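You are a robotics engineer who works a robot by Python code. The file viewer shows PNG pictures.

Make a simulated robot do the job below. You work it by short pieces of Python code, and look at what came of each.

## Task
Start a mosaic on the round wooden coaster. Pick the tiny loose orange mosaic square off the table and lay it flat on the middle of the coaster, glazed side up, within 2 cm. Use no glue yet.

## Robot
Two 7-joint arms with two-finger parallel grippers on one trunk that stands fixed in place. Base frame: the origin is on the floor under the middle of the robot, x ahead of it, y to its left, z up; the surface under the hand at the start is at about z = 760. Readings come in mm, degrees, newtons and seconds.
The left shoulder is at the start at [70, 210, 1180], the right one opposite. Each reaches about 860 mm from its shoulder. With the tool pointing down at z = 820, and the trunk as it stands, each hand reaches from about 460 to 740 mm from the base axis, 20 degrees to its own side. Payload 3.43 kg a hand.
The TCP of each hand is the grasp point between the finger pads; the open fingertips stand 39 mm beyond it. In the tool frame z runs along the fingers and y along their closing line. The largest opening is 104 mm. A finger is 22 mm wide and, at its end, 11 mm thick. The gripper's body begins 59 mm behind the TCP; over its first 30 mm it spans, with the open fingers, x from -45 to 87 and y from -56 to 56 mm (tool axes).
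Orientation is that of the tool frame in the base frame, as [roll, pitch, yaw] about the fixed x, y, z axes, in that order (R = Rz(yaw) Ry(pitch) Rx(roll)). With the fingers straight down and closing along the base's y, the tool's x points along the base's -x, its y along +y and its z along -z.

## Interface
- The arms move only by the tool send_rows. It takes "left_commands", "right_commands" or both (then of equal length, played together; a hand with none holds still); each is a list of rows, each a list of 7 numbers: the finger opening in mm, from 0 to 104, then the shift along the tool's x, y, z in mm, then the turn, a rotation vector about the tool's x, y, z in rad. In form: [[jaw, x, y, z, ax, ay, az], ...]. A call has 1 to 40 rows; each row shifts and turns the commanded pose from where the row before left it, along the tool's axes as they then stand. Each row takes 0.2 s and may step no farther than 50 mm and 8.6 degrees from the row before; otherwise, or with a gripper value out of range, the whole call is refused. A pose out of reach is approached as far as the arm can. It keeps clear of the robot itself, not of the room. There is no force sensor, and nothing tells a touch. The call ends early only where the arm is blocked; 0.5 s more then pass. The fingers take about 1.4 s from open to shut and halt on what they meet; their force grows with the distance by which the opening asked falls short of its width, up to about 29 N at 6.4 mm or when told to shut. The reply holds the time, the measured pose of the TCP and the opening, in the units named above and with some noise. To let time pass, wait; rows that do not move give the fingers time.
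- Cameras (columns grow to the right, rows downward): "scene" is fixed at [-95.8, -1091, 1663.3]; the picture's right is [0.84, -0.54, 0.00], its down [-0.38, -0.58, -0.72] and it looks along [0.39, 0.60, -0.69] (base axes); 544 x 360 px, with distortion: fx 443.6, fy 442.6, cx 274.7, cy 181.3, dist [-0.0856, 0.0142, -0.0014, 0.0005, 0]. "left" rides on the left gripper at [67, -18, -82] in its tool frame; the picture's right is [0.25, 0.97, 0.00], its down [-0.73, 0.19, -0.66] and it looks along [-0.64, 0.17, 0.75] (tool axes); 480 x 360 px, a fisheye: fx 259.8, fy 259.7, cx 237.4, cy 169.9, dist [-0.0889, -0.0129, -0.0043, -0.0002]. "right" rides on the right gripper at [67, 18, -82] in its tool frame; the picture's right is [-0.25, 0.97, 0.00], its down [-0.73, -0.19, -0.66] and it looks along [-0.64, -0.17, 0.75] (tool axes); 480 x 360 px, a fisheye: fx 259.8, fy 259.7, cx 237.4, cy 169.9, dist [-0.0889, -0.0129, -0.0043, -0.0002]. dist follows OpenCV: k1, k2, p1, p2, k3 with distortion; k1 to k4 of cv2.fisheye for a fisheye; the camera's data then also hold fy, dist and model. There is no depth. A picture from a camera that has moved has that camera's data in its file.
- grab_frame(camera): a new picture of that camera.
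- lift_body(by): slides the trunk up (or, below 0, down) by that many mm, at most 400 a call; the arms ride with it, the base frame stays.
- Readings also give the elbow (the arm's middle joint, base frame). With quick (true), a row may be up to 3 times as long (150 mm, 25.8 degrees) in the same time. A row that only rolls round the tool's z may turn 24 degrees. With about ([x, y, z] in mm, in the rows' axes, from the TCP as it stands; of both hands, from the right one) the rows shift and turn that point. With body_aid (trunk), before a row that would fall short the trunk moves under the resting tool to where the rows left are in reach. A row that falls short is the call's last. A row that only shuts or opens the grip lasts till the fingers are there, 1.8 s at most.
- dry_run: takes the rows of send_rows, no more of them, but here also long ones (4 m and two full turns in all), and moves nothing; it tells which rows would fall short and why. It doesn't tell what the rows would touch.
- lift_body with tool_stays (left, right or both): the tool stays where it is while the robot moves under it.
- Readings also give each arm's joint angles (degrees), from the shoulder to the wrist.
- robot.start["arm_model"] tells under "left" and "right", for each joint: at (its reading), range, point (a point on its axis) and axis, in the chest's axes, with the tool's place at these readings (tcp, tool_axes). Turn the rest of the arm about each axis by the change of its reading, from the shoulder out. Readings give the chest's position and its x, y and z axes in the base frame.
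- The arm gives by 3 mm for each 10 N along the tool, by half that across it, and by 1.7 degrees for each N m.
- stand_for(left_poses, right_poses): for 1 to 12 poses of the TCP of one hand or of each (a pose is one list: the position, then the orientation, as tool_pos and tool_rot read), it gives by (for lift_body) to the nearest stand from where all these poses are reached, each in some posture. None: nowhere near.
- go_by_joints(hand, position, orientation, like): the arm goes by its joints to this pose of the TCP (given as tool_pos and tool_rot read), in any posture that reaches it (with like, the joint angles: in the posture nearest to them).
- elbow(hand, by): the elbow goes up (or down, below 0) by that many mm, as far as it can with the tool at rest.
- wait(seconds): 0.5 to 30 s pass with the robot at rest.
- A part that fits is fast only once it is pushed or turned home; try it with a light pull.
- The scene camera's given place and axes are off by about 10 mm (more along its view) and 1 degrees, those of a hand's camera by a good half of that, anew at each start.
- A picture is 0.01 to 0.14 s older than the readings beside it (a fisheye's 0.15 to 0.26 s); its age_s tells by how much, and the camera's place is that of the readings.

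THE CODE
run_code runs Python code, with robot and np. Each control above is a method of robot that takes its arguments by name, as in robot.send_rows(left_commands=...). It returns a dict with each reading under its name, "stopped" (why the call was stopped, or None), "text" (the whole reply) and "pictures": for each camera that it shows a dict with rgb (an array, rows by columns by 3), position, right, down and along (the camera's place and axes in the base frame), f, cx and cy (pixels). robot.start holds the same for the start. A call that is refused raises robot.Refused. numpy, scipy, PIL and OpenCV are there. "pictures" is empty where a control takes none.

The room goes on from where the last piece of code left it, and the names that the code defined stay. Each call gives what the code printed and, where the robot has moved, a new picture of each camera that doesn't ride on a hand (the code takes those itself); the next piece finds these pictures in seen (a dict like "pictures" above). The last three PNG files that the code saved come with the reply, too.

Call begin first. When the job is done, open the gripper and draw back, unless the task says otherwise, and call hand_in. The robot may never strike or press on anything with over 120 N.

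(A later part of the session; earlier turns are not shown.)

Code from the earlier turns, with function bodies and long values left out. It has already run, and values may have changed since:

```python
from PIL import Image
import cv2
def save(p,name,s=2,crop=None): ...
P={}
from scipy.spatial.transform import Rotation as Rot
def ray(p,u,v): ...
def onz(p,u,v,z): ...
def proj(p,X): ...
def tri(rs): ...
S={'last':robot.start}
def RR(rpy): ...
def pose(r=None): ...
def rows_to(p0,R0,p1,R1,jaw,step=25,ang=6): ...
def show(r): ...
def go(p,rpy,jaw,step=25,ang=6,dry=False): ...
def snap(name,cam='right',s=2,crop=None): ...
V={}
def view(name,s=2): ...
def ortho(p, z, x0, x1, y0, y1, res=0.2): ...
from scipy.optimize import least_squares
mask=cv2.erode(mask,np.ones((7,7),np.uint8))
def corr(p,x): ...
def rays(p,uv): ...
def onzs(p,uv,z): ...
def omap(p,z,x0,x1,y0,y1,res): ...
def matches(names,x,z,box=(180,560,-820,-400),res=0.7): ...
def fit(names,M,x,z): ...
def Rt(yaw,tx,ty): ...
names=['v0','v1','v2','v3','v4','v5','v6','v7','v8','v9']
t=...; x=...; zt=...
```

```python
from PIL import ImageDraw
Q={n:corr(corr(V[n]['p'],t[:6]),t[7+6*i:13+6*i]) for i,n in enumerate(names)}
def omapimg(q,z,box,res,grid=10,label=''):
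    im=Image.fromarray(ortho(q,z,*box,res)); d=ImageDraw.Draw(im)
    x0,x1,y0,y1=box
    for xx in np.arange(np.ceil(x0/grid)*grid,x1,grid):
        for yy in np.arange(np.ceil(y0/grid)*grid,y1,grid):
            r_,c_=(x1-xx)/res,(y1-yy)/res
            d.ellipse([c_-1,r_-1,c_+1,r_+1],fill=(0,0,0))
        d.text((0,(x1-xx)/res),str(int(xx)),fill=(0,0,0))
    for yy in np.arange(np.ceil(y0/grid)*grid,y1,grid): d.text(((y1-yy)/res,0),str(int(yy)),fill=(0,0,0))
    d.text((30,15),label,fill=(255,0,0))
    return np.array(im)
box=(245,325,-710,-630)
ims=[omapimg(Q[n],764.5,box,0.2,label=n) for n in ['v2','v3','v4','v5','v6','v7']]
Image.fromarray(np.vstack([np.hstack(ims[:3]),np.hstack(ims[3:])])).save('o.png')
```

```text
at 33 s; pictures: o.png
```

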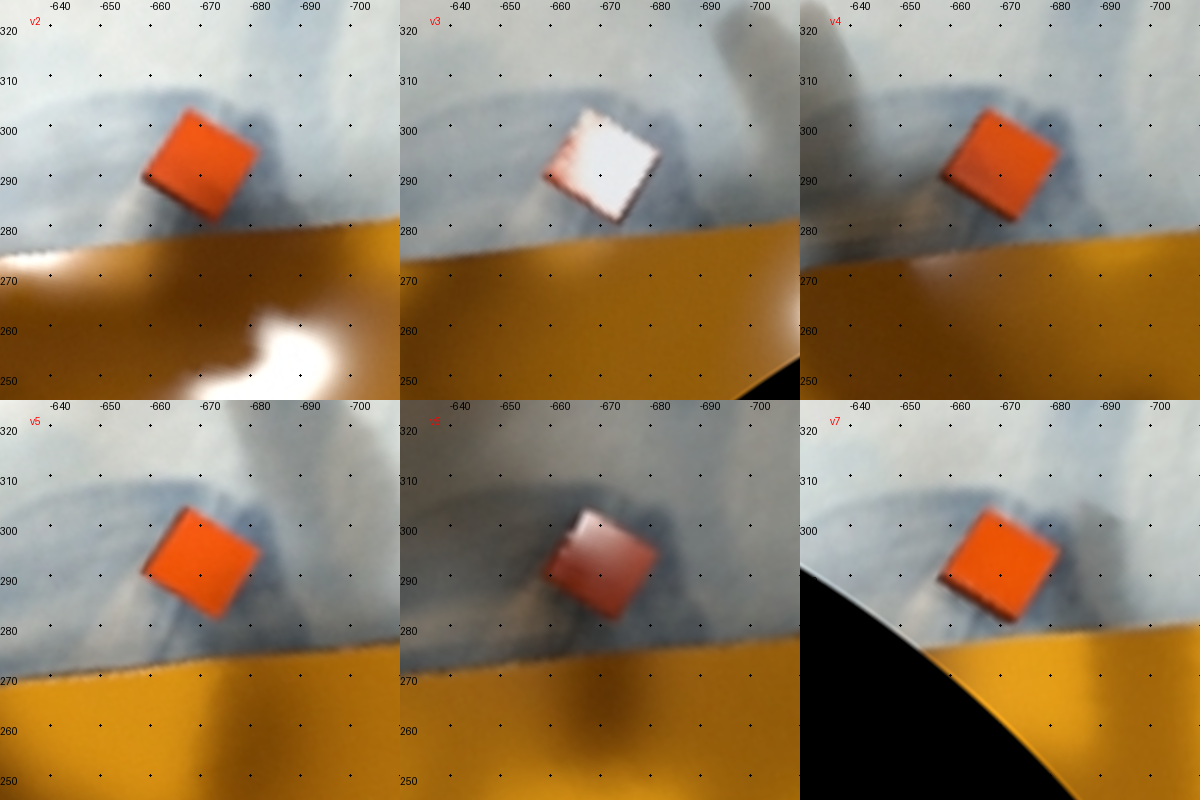

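```python
def hsv(p): return cv2.cvtColor(p['rgb'],cv2.COLOR_RGB2HSV)
# yellow sheet corners
c1=tri([ray(Q['v1'],326/2-.25,186/2-.25),ray(Q['v2'],333/2-.25,166/2-.25),ray(Q['v3'],375/2-.25,62/2-.25),ray(Q['v4'],397/2-.25,263/2-.25),ray(Q['v5'],516/2-.25,258/2-.25),ray(Q['v7'],194/2-.25,96/2-.25),ray(Q['v8'],369/2-.25,95/2-.25)])
c2=tri([ray(Q['v2'],633/2-.25,73/2-.25),ray(Q['v3'],639/2-.25,207/2-.25),ray(Q['v5'],349/2-.25,17/2-.25),ray(Q['v9'],331/2-.25,45/2-.25)])
print(c1,c2)
ims=[omapimg(Q[n],773,box,0.2,label=n) for n in ['v2','v3','v4','v5','v6','v7']]
Image.fromarray(np.vstack([np.hstack(ims[:3]),np.hstack(ims[3:])])).save('o.png')
boxc=(290,420,-600,-470)
ims=[omapimg(Q[n],766,boxc,0.3,label=n) for n in ['v0','v3','v9','v8','v6','v7']]
Image.fromarray(np.vstack([np.hstack(ims[:3]),np.hstack(ims[3:])])).save('oc.png')
go([300,-660,860],[180,0,146.5],24)
robot.wait(seconds=1)
view('f24',3)
```

```text
(array([ 279.2, -710. ,  774.3]), [np.float64(0.9691720628780077), np.float64(0.6211516323348982), np.float64(1.4470721421885102), np.float64(0.438927581262685), np.float64(3.678160709877648), np.float64(0.7119441032013828), np.float64(0.6559741780307744)]) (array([ 268.3, -604.4,  774.6]), [np.float64(0.30649929407918897), np.float64(0.879610982701538), np.float64(0.8348922163588766), np.float64(0.18168806290920347)])
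t 34.4 stop None pos [302.0, -658.7, 857.7] rot [179.8, -0.1, 146.7] gap 23.5 J [-14.9, 102.0, -17.5, 81.0, -59.0, 16.4, 118.6] el [115.4, -560.3, 1234.6]
at 36 s; pictures: scene, o.png, oc.png, f24.png
```

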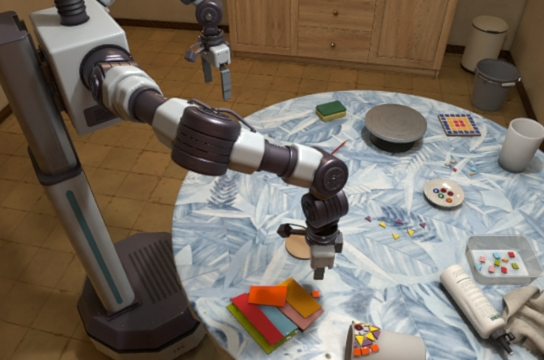

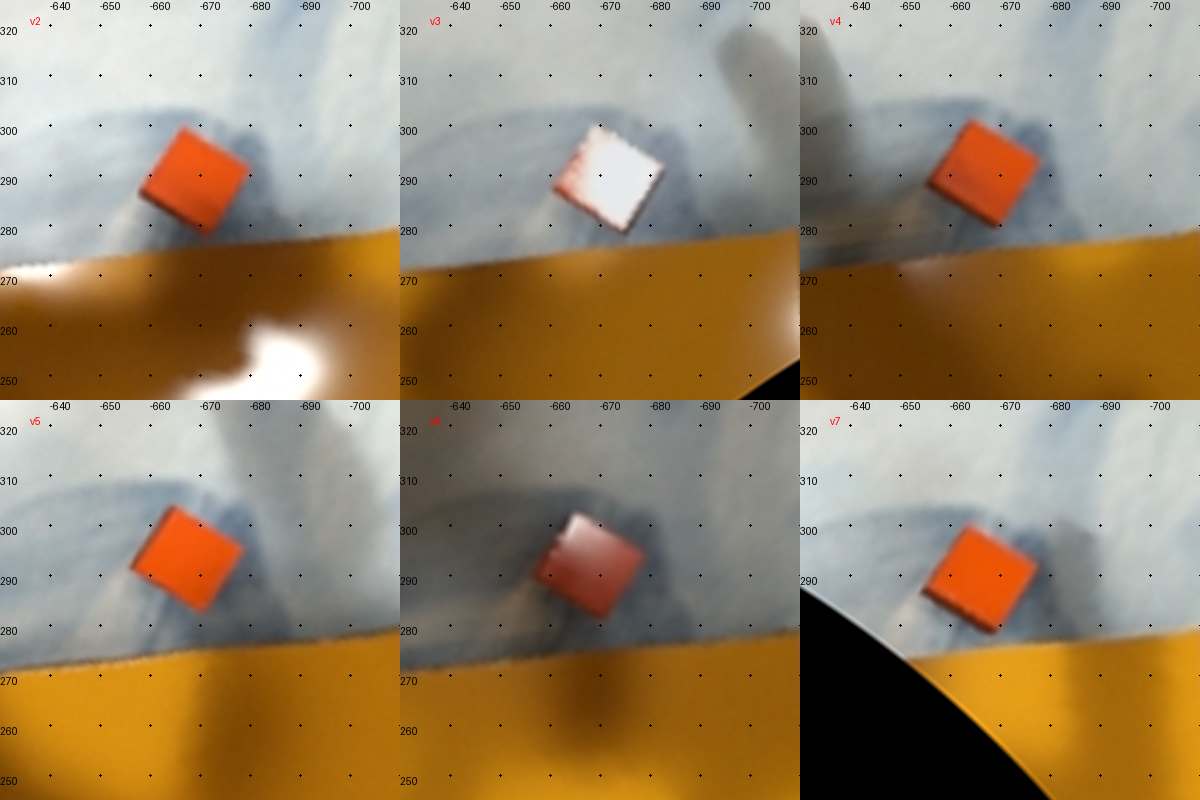

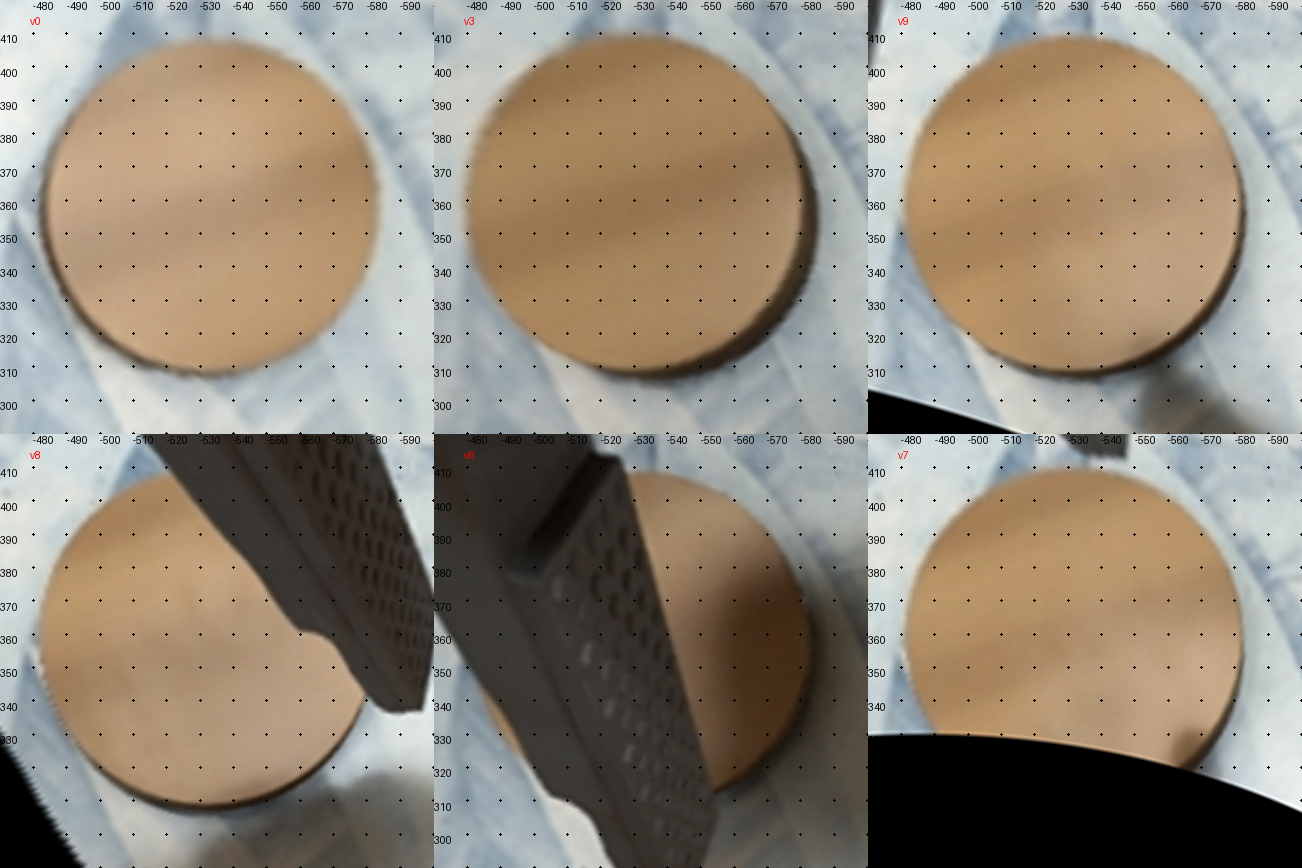

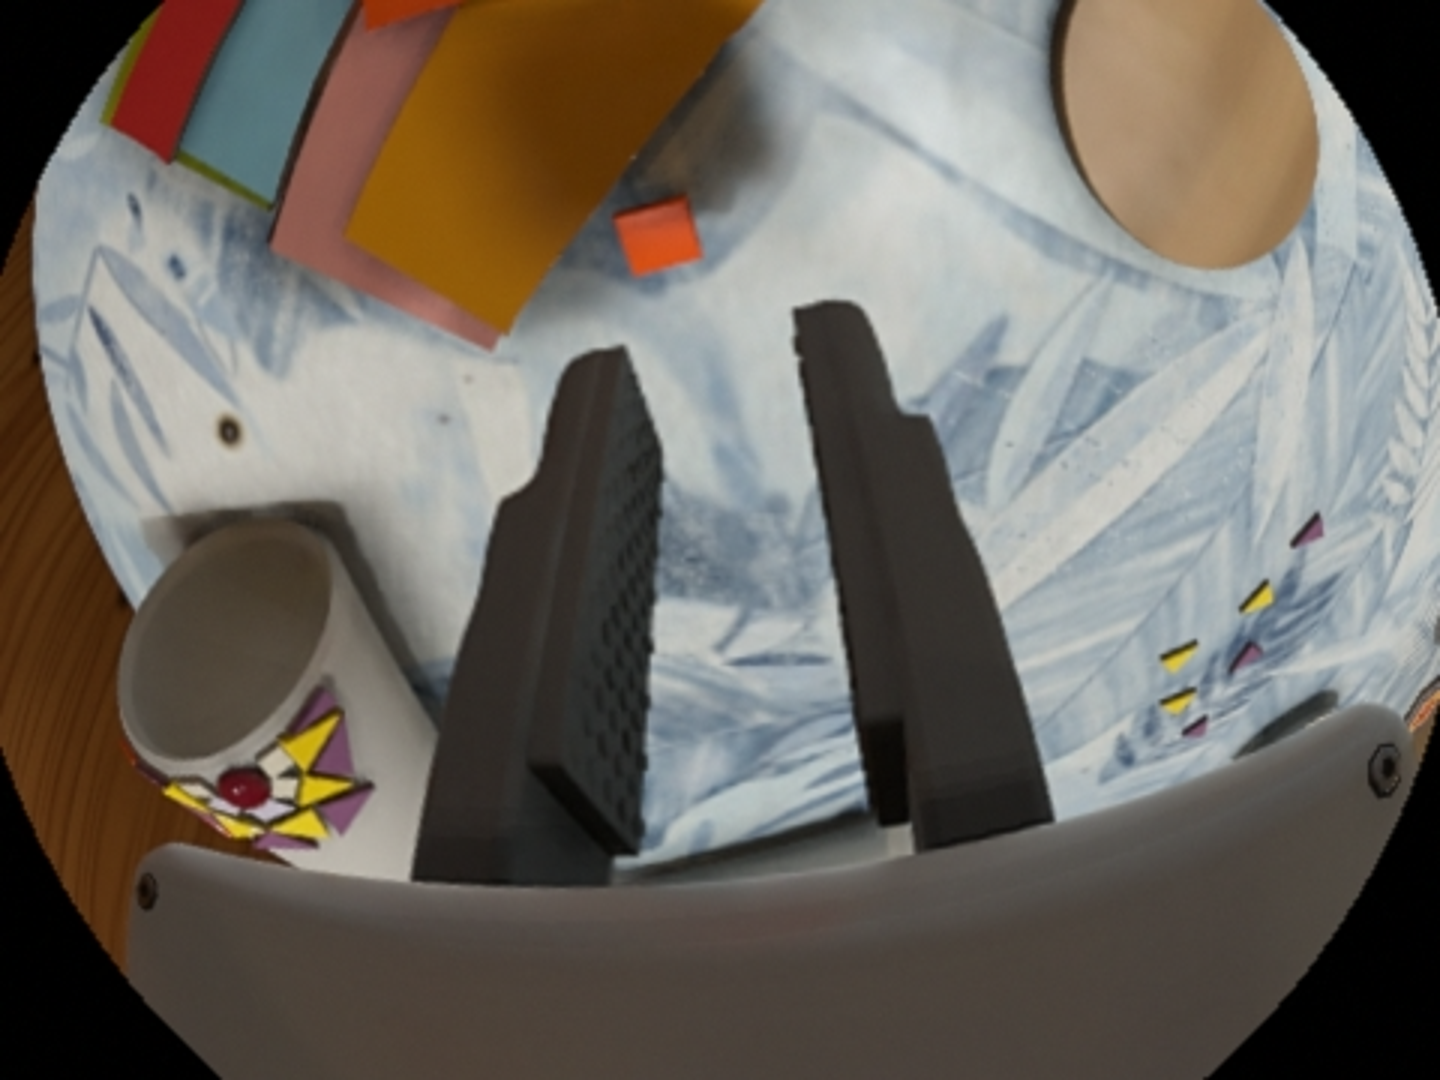

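```python
p0=P['right']; pos0,R0=pose(robot.start)
rr=np.array([-0.25,0.97,0]);
# exact nominal mount: derive from given numbers
al=np.array([-0.64,-0.17,0.75])
pt=dict(p0)
pt['position']=np.array([67,18,-82.]);
for k in ('right','down','along'): pt[k]=R0.inv().apply(p0[k])
print(R0.inv().apply(p0['position']-pos0),pt['right'].round(3).tolist(),pt['down'].round(3).tolist(),pt['along'].round(3).tolist())
ct=corr(pt,x); print(ct['position'])
def ony(p,u,v,y):
    o,d=ray(p,u,v); return o+d*(y-o[1])/d[1]
print('open L tip near',ony(ct,283/2-.25,241/2-.25,-52),'far',ony(ct,313/2-.25,299/2-.25,-52))
print('open R tip near',ony(ct,678/2-.25,156/2-.25,52),'far',ony(ct,681/2-.25,224/2-.25,52))
print('24 L tip near',ony(ct,625/3-.33,345/3-.33,-12),'far',ony(ct,663/3-.33,455/3-.33,-12))
def fingerpts(g):
    out=[]
    for s in (-1,1):
        for xx in (-11,11):
            for yy in (g/2,g/2+11):
                out.append([xx,s*yy,39])
    return np.array(out)
for nm,g in (('f24',23.5),('v9',104)):
    im=Image.fromarray(V[nm]['p']['rgb']).resize((480*6,360*6),Image.BICUBIC); d=ImageDraw.Draw(im)
    for u,v in proj(ct,fingerpts(g)):
        u=(u+.5)*6;v=(v+.5)*6; d.ellipse([u-3,v-3,u+3,v+3],fill=(255,0,0))
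    im.crop((900,450,2000,1150) if g<50 else (650,350,2350,1100)).save(nm+'_o.png')
```

```text
[ 66.9  17.7 -81.9] [-0.253, 0.967, 0.001] [-0.728, -0.19, -0.658] [-0.637, -0.168, 0.753]
[ 62.1  13.9 -77. ]
open L tip near [ 10.3 -52.   38. ] far [-10.6 -52.   38.5]
open R tip near [12.3 52.  33.7] far [-7.7 52.  34.5]
24 L tip near [ 10.3 -12.   23.7] far [-10.5 -12.   23. ]
at 36 s; pictures: f24_o.png, v9_o.png
```

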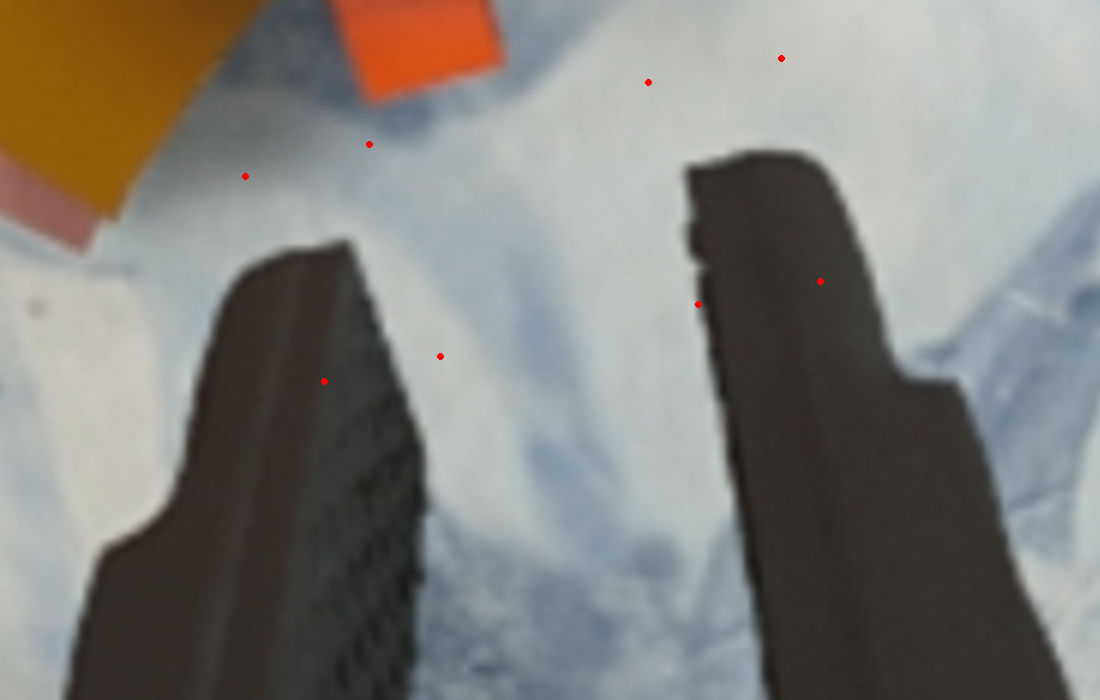

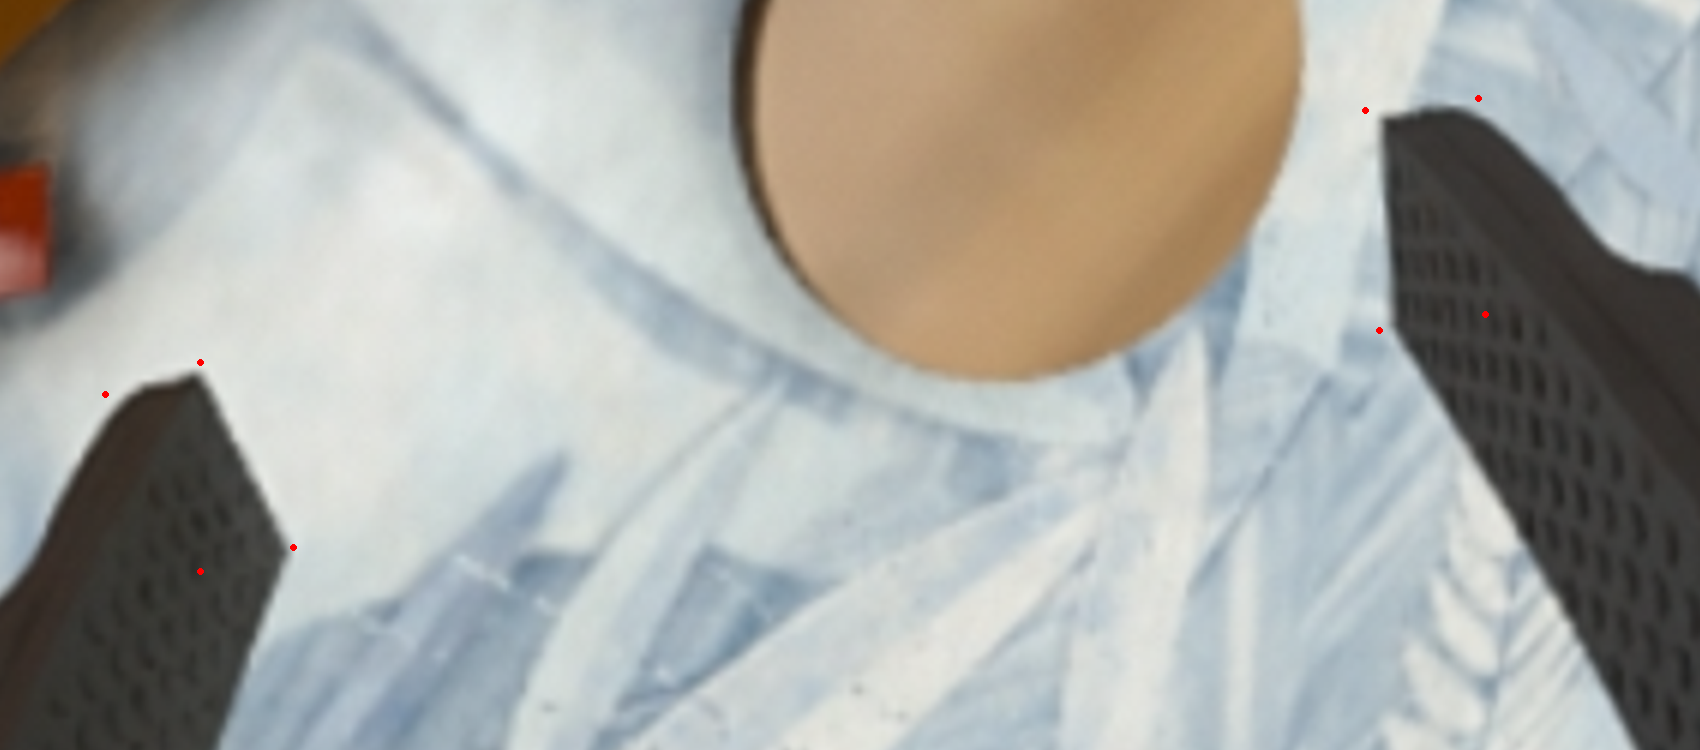

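```python
F={}
def jaw(g):
    r=robot.send_rows(right_commands=[[g,0,0,0,0,0,0]]); r=robot.wait(seconds=0.6); S['last']=r; return r
ims=[]
for g in (0,16,22,30,50):
    r=jaw(g); p=robot.grab_frame(camera='right')['pictures']['right']; F[g]=(r['right_finger_gap'],p); print(g,r['right_finger_gap'],r['right_tool_pos'])
    im=Image.fromarray(p['rgb']).crop((150,80,320,170)).resize((170*4,90*4),Image.BICUBIC)
    a=np.array(im).astype(float); a=255*(a/255)**0.7
    ims.append(a.astype(np.uint8))
ims.append(np.zeros_like(ims[0]))
Image.fromarray(np.vstack([np.hstack(ims[0:2]),np.hstack(ims[2:4]),np.hstack(ims[4:6])])).save('f.png')
save(F[0][1],'f0.png',2)
```

```text
0 0.1 [301.8, -659.4, 858.9]
16 15.8 [299.8, -659.8, 859.5]
22 22.1 [301.4, -659.8, 858.6]
30 29.9 [302.5, -658.5, 858.3]
50 50.2 [302.6, -658.7, 858.2]
at 43 s; pictures: scene, f.png, f0.png
```

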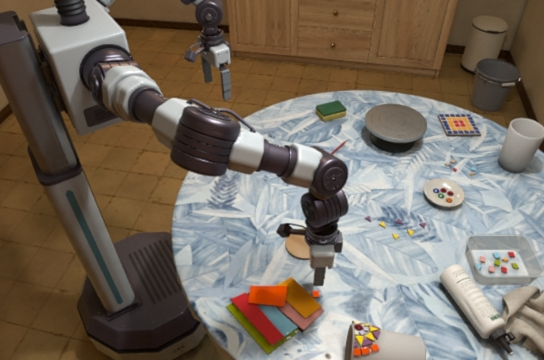

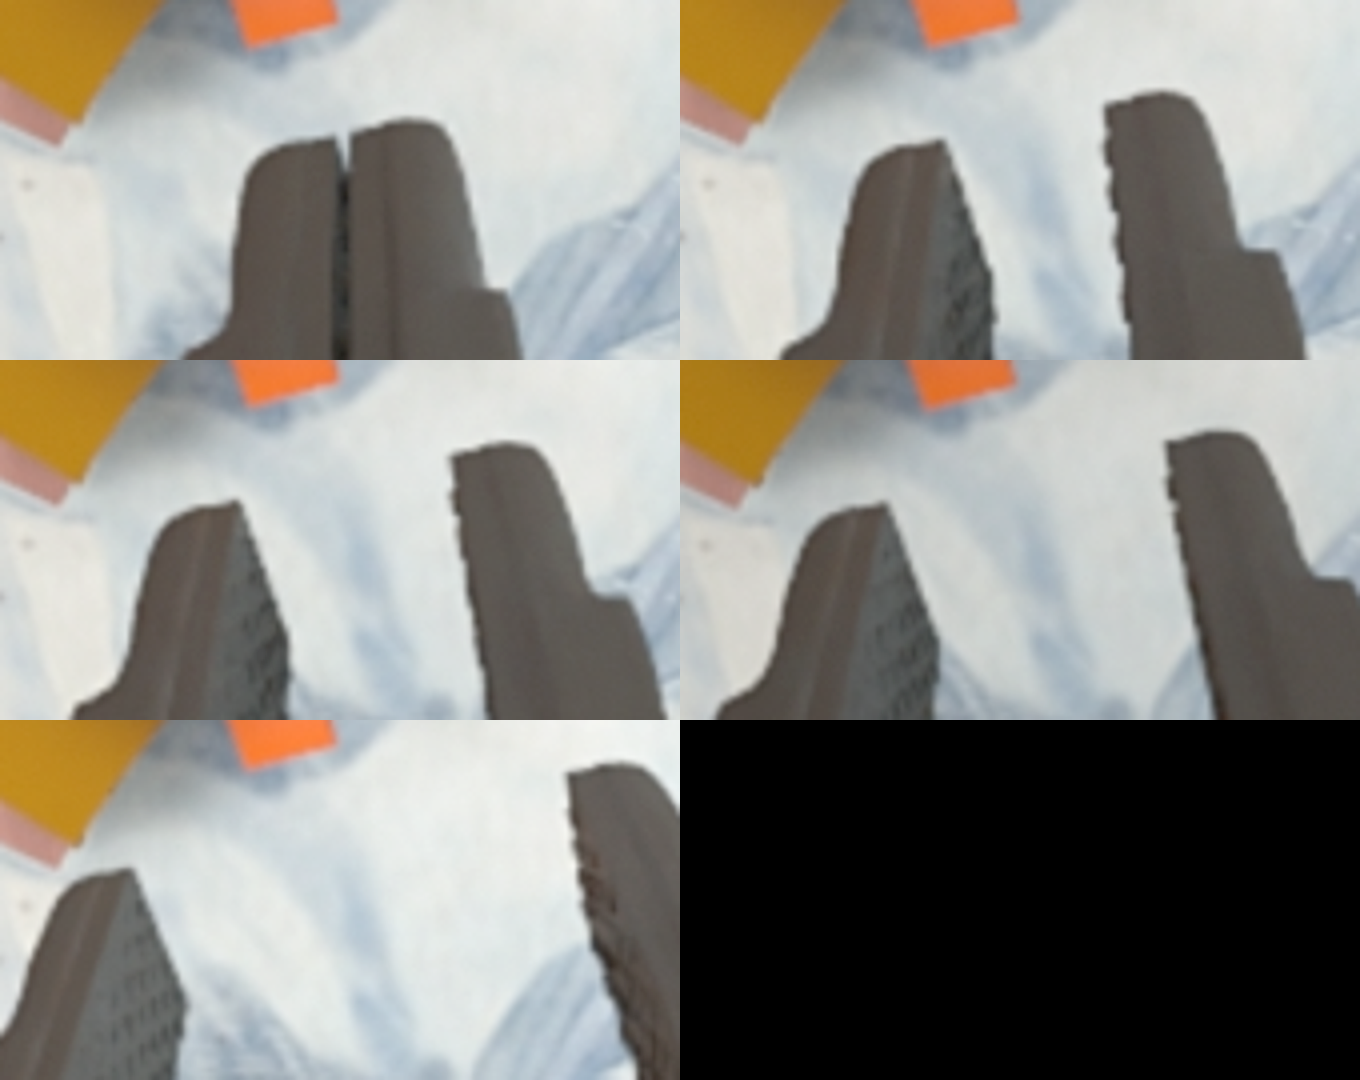

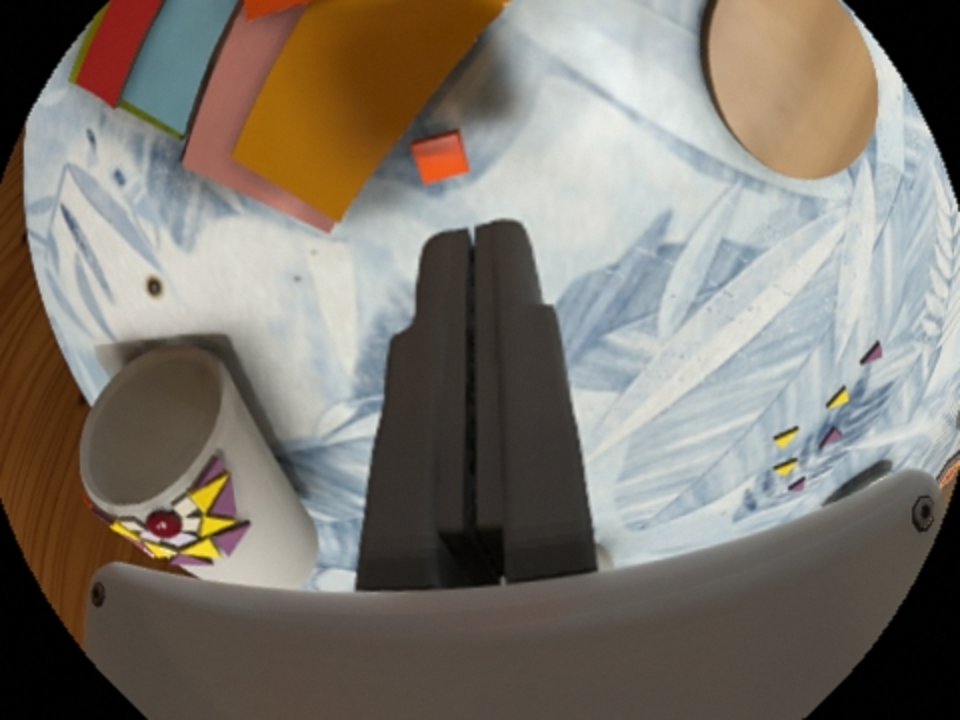

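```python
def cv(u,v,cx_,cy_): return (150+(u-680*cx_)/4-.5,80+(v-360*cy_)/4-.5)
D={0.1:(cv(336,136,0,0),cv(350,133,0,0)),15.8:(cv(945,139,1,0),cv(1103,104,1,0)),22.1:(cv(239,499,0,1),cv(449,455,0,1)),29.9:(cv(888,501,1,1),cv(1165,440,1,1)),50.2:(cv(133,867,0,2),cv(566,772,0,2)),104:((283/2-.5,241/2-.5),(678/2-.5,156/2-.5))}
def onx(p,u,v,xx):
    o,d=ray(p,u,v); return o+d*(xx-o[0])/d[0]
for g,(a,b) in D.items():
    for xx in (10.5,11):
        A,B=onx(ct,*a,xx),onx(ct,*b,xx); print(g,xx,A,B,'gap',round(B[1]-A[1],1))
```

```text
0.1 10.5 [10.5 -0.2 19.1] [10.5  1.3 19.1] gap 1.5
0.1 11 [11.  -0.1 18.2] [11.   1.5 18.2] gap 1.5
15.8 10.5 [10.5 -8.2 22.1] [10.5  9.4 22.3] gap 17.6
15.8 11 [11.  -8.  21.1] [11.   9.4 21.3] gap 17.4
22.1 10.5 [ 10.5 -11.3  23.5] [10.5 12.3 23.2] gap 23.7
22.1 11 [ 11.  -11.1  22.5] [11.  12.3 22.2] gap 23.4
29.9 10.5 [ 10.5 -15.2  24.8] [10.5 16.5 25.2] gap 31.7
29.9 11 [ 11.  -14.9  23.9] [11.  16.5 24.2] gap 31.4
50.2 10.5 [ 10.5 -25.   28.2] [10.5 26.4 28.6] gap 51.4
50.2 11 [ 11.  -24.7  27.2] [11.  26.3 27.6] gap 50.9
104 10.5 [ 10.5 -52.1  38. ] [10.5 53.4 38. ] gap 105.4
104 11 [ 11.  -51.4  36.9] [11.  53.  36.9] gap 104.4
at 43 s; pictures: none, as the robot has not moved
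```

```python
def tipz(g): return 39-0.182*(104-g)
def tilefit(q,z,c,half=16,res=0.1):
    bx=(c[0]-half,c[0]+half,c[1]-half,c[1]+half)
    im=ortho(q,z,*bx,res).astype(float)
    sc=im[...,0]-im[...,1]*1.6
    top=np.percentile(sc,92); bg=np.percentile(sc,15)
    m=((sc>(top+bg)/2+0.1*(top-bg))&(im[...,0]>0.8*np.median(im[...,0][sc>top]))).astype(np.uint8)
    n,l,st,ce=cv2.connectedComponentsWithStats(m); k=1+st[1:,4].argmax()
    (u,v),(w,h),a=cv2.minAreaRect(cv2.findNonZero((l==k).astype(np.uint8)))
    return np.array([bx[1]-ce[k][1]*res,bx[3]-ce[k][0]*res]),np.sqrt(st[k,4])*res,w*res,h*res,(90-a)%90
for z in (763.5,764.5,765.5):
    print(z)
    for n in ['v1','v2','v4','v5','v7','v8']:
        c,s_,w,h,a=tilefit(Q[n],z,(293,-670)); print(' ',n,c,round(s_,1),round(w,1),round(h,1),round(a,1))
print('step',onx(ct,*cv(490,290,0,0),11),onx(ct,*cv(508,292,0,0),11),onx(ct,*cv(455,145,0,0),11))
# cup rim
for n,uv in (('v4',(322,425)),('v5',(575,420)),('v2',(130,215))): print(n,onz(Q[n],uv[0]/2,uv[1]/2,800))
def fingermask(g):
    m=np.zeros((360,480),np.uint8); cv2.ellipse(m,(237,170),(215,215),0,0,360,255,-1)
    cv2.fillPoly(m,[(np.array([(0,560),(110,550),(300,580),(560,572),(760,520),(920,455),(960,460),(960,720),(0,720)])/2).astype(np.int32)],0)
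    for s in (-1,1):
        pts=[[xx,s*(g/2+yy),tipz(g)+zz] for xx in (-13,13) for yy,zz in ((-1,1),(13,1),(20,-20),(22,-60),(22,-85),(-1,-85))]
        cv2.fillConvexPoly(m,cv2.convexHull(proj(ct,pts).astype(np.int32)),0)
    return cv2.erode(m,np.ones((5,5),np.uint8))
Rct=np.stack([ct['right'],ct['down'],ct['along']],1)
def tool_of(q):
    R=np.stack([q['right'],q['down'],q['along']],1)@Rct.T
    return q['position']-R@ct['position'],Rot.from_matrix(R)
for n in names: V[n]['q']=Q[n]
def locate(name,g,refs=('v2','v4','v5','v6','v8','v9','v7')):
    V[name]['mask']=fingermask(g); raw=V[name]['p']
    q=corr(raw,x); cx_,cy_=tool_of(q)[0][:2]
    bx=(cx_-130,cx_+170,cy_-150,cy_+150)
    A=[];B=[]
    for rf in refs:
        for a,b,u,v in matches([rf,name],x,zt,box=bx,res=0.55): A.append(onzs(Q[rf],[u],zt)[0]); B.append(v)
    A=np.array(A);B=np.array(B)
    f=lambda d: np.concatenate([(proj(corr(q,d),A)-B).ravel()/0.5,d[:3]/2,d[3:]/0.4])
    s=least_squares(f,np.zeros(6),loss='soft_l1'); q2=corr(q,s.x); Q[name]=q2
    p_,R_=tool_of(q2)
    print(name,'n',len(A),'res',round(np.median(np.abs(s.fun[:-6]))*.5,2),'tool(vis)',p_,R_.as_euler('xyz',degrees=True).round(1),'tool(read)',tool_of(q)[0],'tip above table',round(p_[2]-tipz(g)-zt,1))
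    return q2,p_,R_
locate('f24',23.5)
```

```text
763.5
  v1 [ 293.1 -670.5] 15.8 16.8 15.6 57.8
  v2 [ 294.  -670.2] 14.9 16.6 15.8 56.3
  v4 [ 293.  -671.3] 15.3 16.6 15.4 57.4
  v5 [ 292.8 -670.7] 15.7 16.7 15.7 57.7
  v7 [ 292.9 -670.8] 15.8 16.8 15.6 58.7
  v8 [ 292.8 -671.1] 15.8 16.9 15.5 57.7
764.5
  v1 [ 292.7 -670.3] 15.7 16.7 15.6 57.2
  v2 [ 293.6 -670. ] 14.8 16.5 15.8 56.3
  v4 [ 292.9 -670.9] 15.2 16.5 15.3 58.0
  v5 [ 292.8 -670.4] 15.6 16.4 15.8 56.9
  v7 [ 292.6 -670.3] 15.8 16.8 15.5 58.7
  v8 [ 292.6 -670.5] 15.7 16.8 15.4 57.7
765.5
  v1 [ 292.3 -670.1] 15.6 16.6 15.6 57.3
  v2 [ 293.2 -669.9] 14.7 16.3 15.7 55.9
  v4 [ 292.7 -670.5] 15.2 16.4 15.2 58.4
  v5 [ 292.9 -670. ] 15.5 16.3 15.7 56.7
  v7 [ 292.2 -669.9] 15.7 16.7 15.4 58.9
  v8 [ 292.5 -669.9] 15.6 16.7 15.3 57.7
step [ 11.   12.8 -12.3] [ 11.   14.2 -12.9] [11.  12.  11.3]
v4 [ 274.5 -783.6  800. ]
v5 [ 279.5 -783.4  800. ]
v2 [ 258.3 -781.3  800. ]
f24 n 147 res 0.06 tool(vis) [ 300.7 -659.8  857.3] [179.7  -0.1 146.8] tool(read) [ 300.8 -660.   857.9] tip above table 72.4
at 43 s; pictures: none, as the robot has not moved
```

```python
T=np.array([292.7,-670.4]); yaw=149
u_=np.array([np.sin(np.radians(yaw)),-np.cos(np.radians(yaw))]); w_=np.array([-np.cos(np.radians(yaw)),-np.sin(np.radians(yaw))])
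G=T+1.7*u_+7.2*w_; print(G,u_.round(2).tolist(),w_.round(2).tolist())
jaw(24)
go([G[0],G[1],zt+tipz(24)+25],[180,0,yaw],24,step=10)
view('h1',3)
q,p_,R_=locate('h1',24)
def clear(p_,R_,g):
    # fingers' corners vs the sheet edge and the tile
    pts=np.array([[xx,s*yy,tipz(g)] for s in (-1,1) for xx in (-11,11) for yy in (g/2,g/2+11.5)])
    W=p_+R_.apply(pts)
    d=(W[:,0]-279.2)*0.9947+(W[:,1]+710)*0.1027
    tl=R_.inv().apply(np.array([T[0],T[1],zt+2])-p_)
    print('sheet clearance',round(d.min(),1),'tile in tool',tl,'tip z above table',(W[:,2]-zt).round(1))
clear(p_,R_,24)
```

```text
[ 299.7 -672.7] [0.52, 0.86] [0.86, -0.52]
t 45.9 stop None pos [299.3, -674.1, 809.5] rot [179.9, 0.0, 148.9] gap 24.0 J [-38.5, 99.9, -2.1, 74.6, -51.5, 17.6, 115.2] el [130.1, -560.0, 1207.0]
h1 n 124 res 0.06 tool(vis) [ 297.5 -674.   809.8] [179.8  -0.1 148.9] tool(read) [ 297.6 -674.2  810.1] tip above table 24.8
sheet clearance -1.0 tile in tool [ 5.9  0.5 47.3] tip z above table [24.8 24.7 24.8 24.8 24.8 24.9 24.9 24.9]
at 46 s; pictures: scene, h1.png
```

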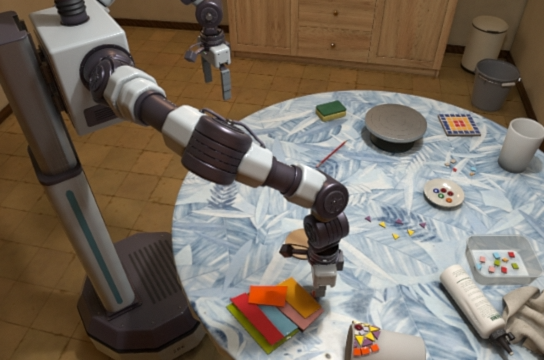

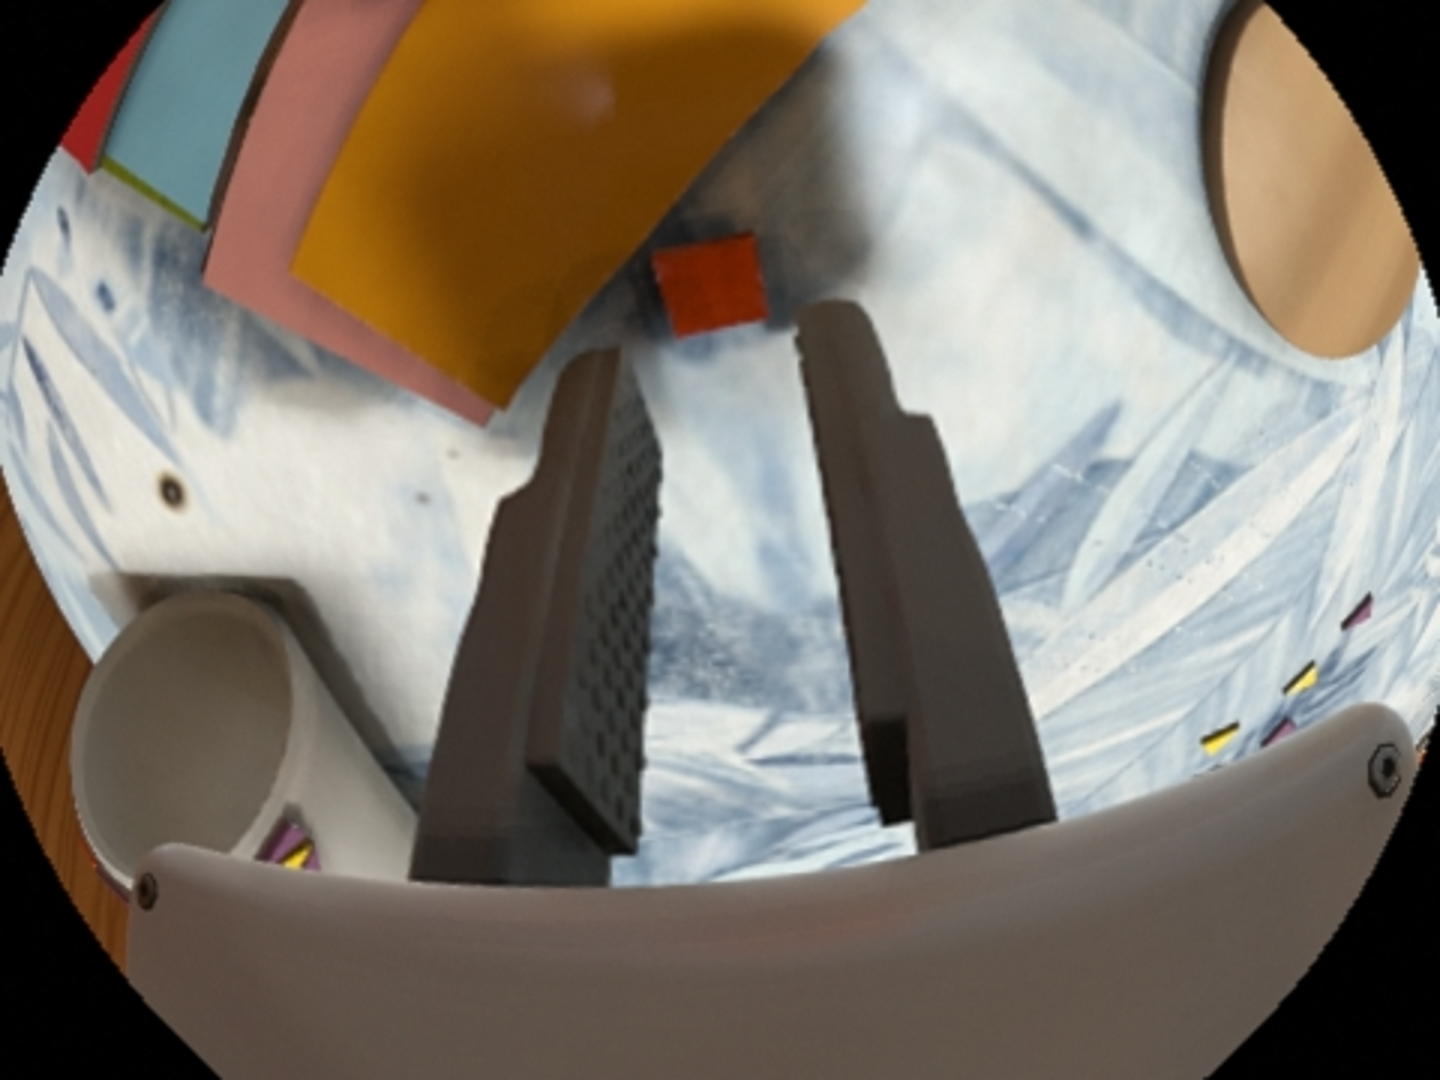

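```python
def rel(d,g,n=1,rot=(0,0,0)):
    r=robot.send_rows(right_commands=[[g]+[float(v)/n for v in d]+[float(np.radians(a))/n for a in rot]]*n); S['last']=r; show(r); return r
rel([-1.3,1.8,8.5],24,3)
view('h2',3); q,p_,R_=locate('h2',24); clear(p_,R_,24)
print(tilefit(q,764.6,T))
```

```text
t 47.3 stop None pos [300.1, -673.5, 802.0] rot [180.0, -0.1, 148.9] gap 24.0 J [-43.3, 100.6, 0.3, 74.5, -49.0, 18.0, 116.6] el [139.1, -560.5, 1207.4]
h2 n 139 res 0.07 tool(vis) [ 299.7 -672.3  802.1] [179.9  -0.1 148.9] tool(read) [ 299.3 -671.9  802.3] tip above table 17.1
sheet clearance 1.3 tile in tool [ 6.9 -2.  39.5] tip z above table [17.  17.  17.1 17.  17.1 17.1 17.1 17.1]
(array([ 292.5, -669.3]), np.float64(15.637455035906578), 17.390980529785157, 16.35712890625, 59.115055084228516)
at 48 s; pictures: scene, h2.png
```

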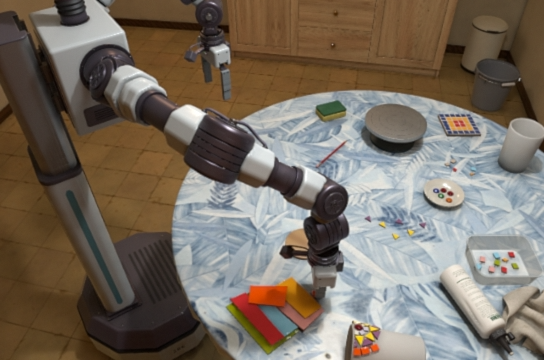

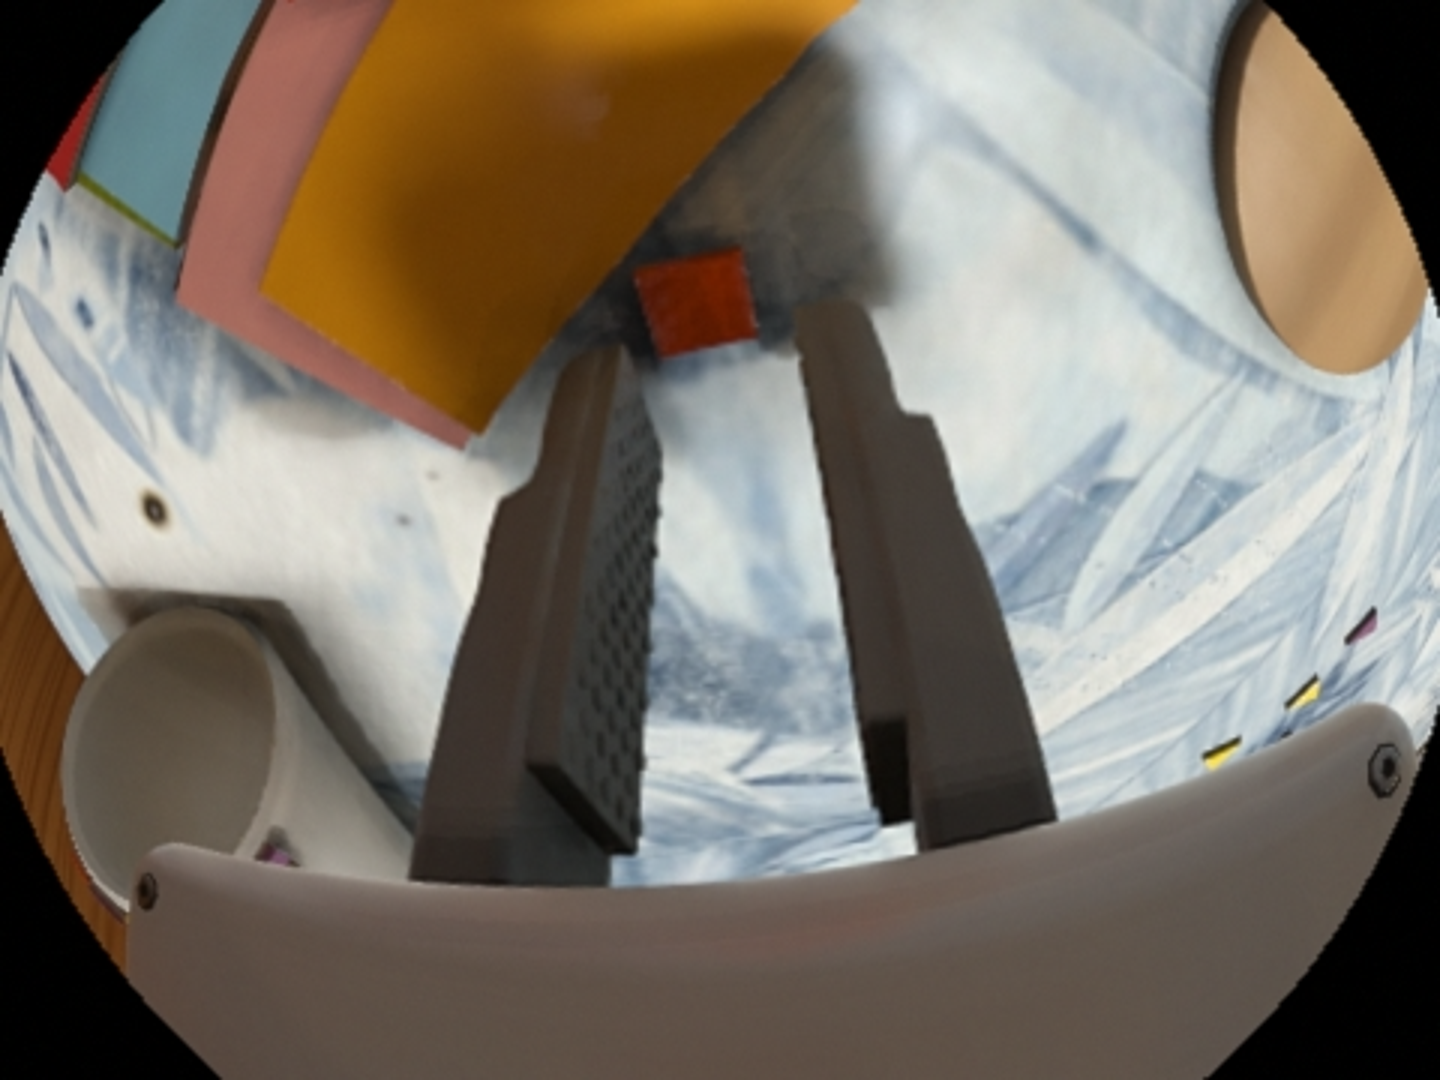

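```python
rel([-0.3,-0.3,11],24,4)
view('h3',3); q,p_,R_=locate('h3',24); clear(p_,R_,24)
print(tilefit(q,764.6,T))
def zoom(name,crop=(150,60,320,190),s=7,gam=0.6):
    a=np.array(Image.fromarray(V[name]['p']['rgb']).crop(crop).resize(((crop[2]-crop[0])*s,(crop[3]-crop[1])*s),Image.BICUBIC)).astype(float)
    Image.fromarray((255*(a/255)**gam).astype(np.uint8)).save(name+'_z.png')
zoom('h3')
```

```text
t 49.0 stop None pos [300.2, -673.5, 791.6] rot [180.0, 0.0, 148.9] gap 24.0 J [-49.6, 101.4, 2.9, 73.6, -45.3, 19.1, 118.1] el [143.9, -556.2, 1203.0]
h3 n 130 res 0.07 tool(vis) [ 299.8 -673.4  790.8] [179.9  -0.1 148.9] tool(read) [ 300.5 -674.   790.4] tip above table 5.8
sheet clearance 1.3 tile in tool [ 7.6 -1.2 28.2] tip z above table [5.7 5.7 5.8 5.7 5.8 5.8 5.8 5.8]
(array([ 291.6, -668.7]), np.float64(15.222680447279973), 17.386631774902344, 16.549636840820312, 56.08256912231445)
at 49 s; pictures: scene, h3.png, h3_z.png
```

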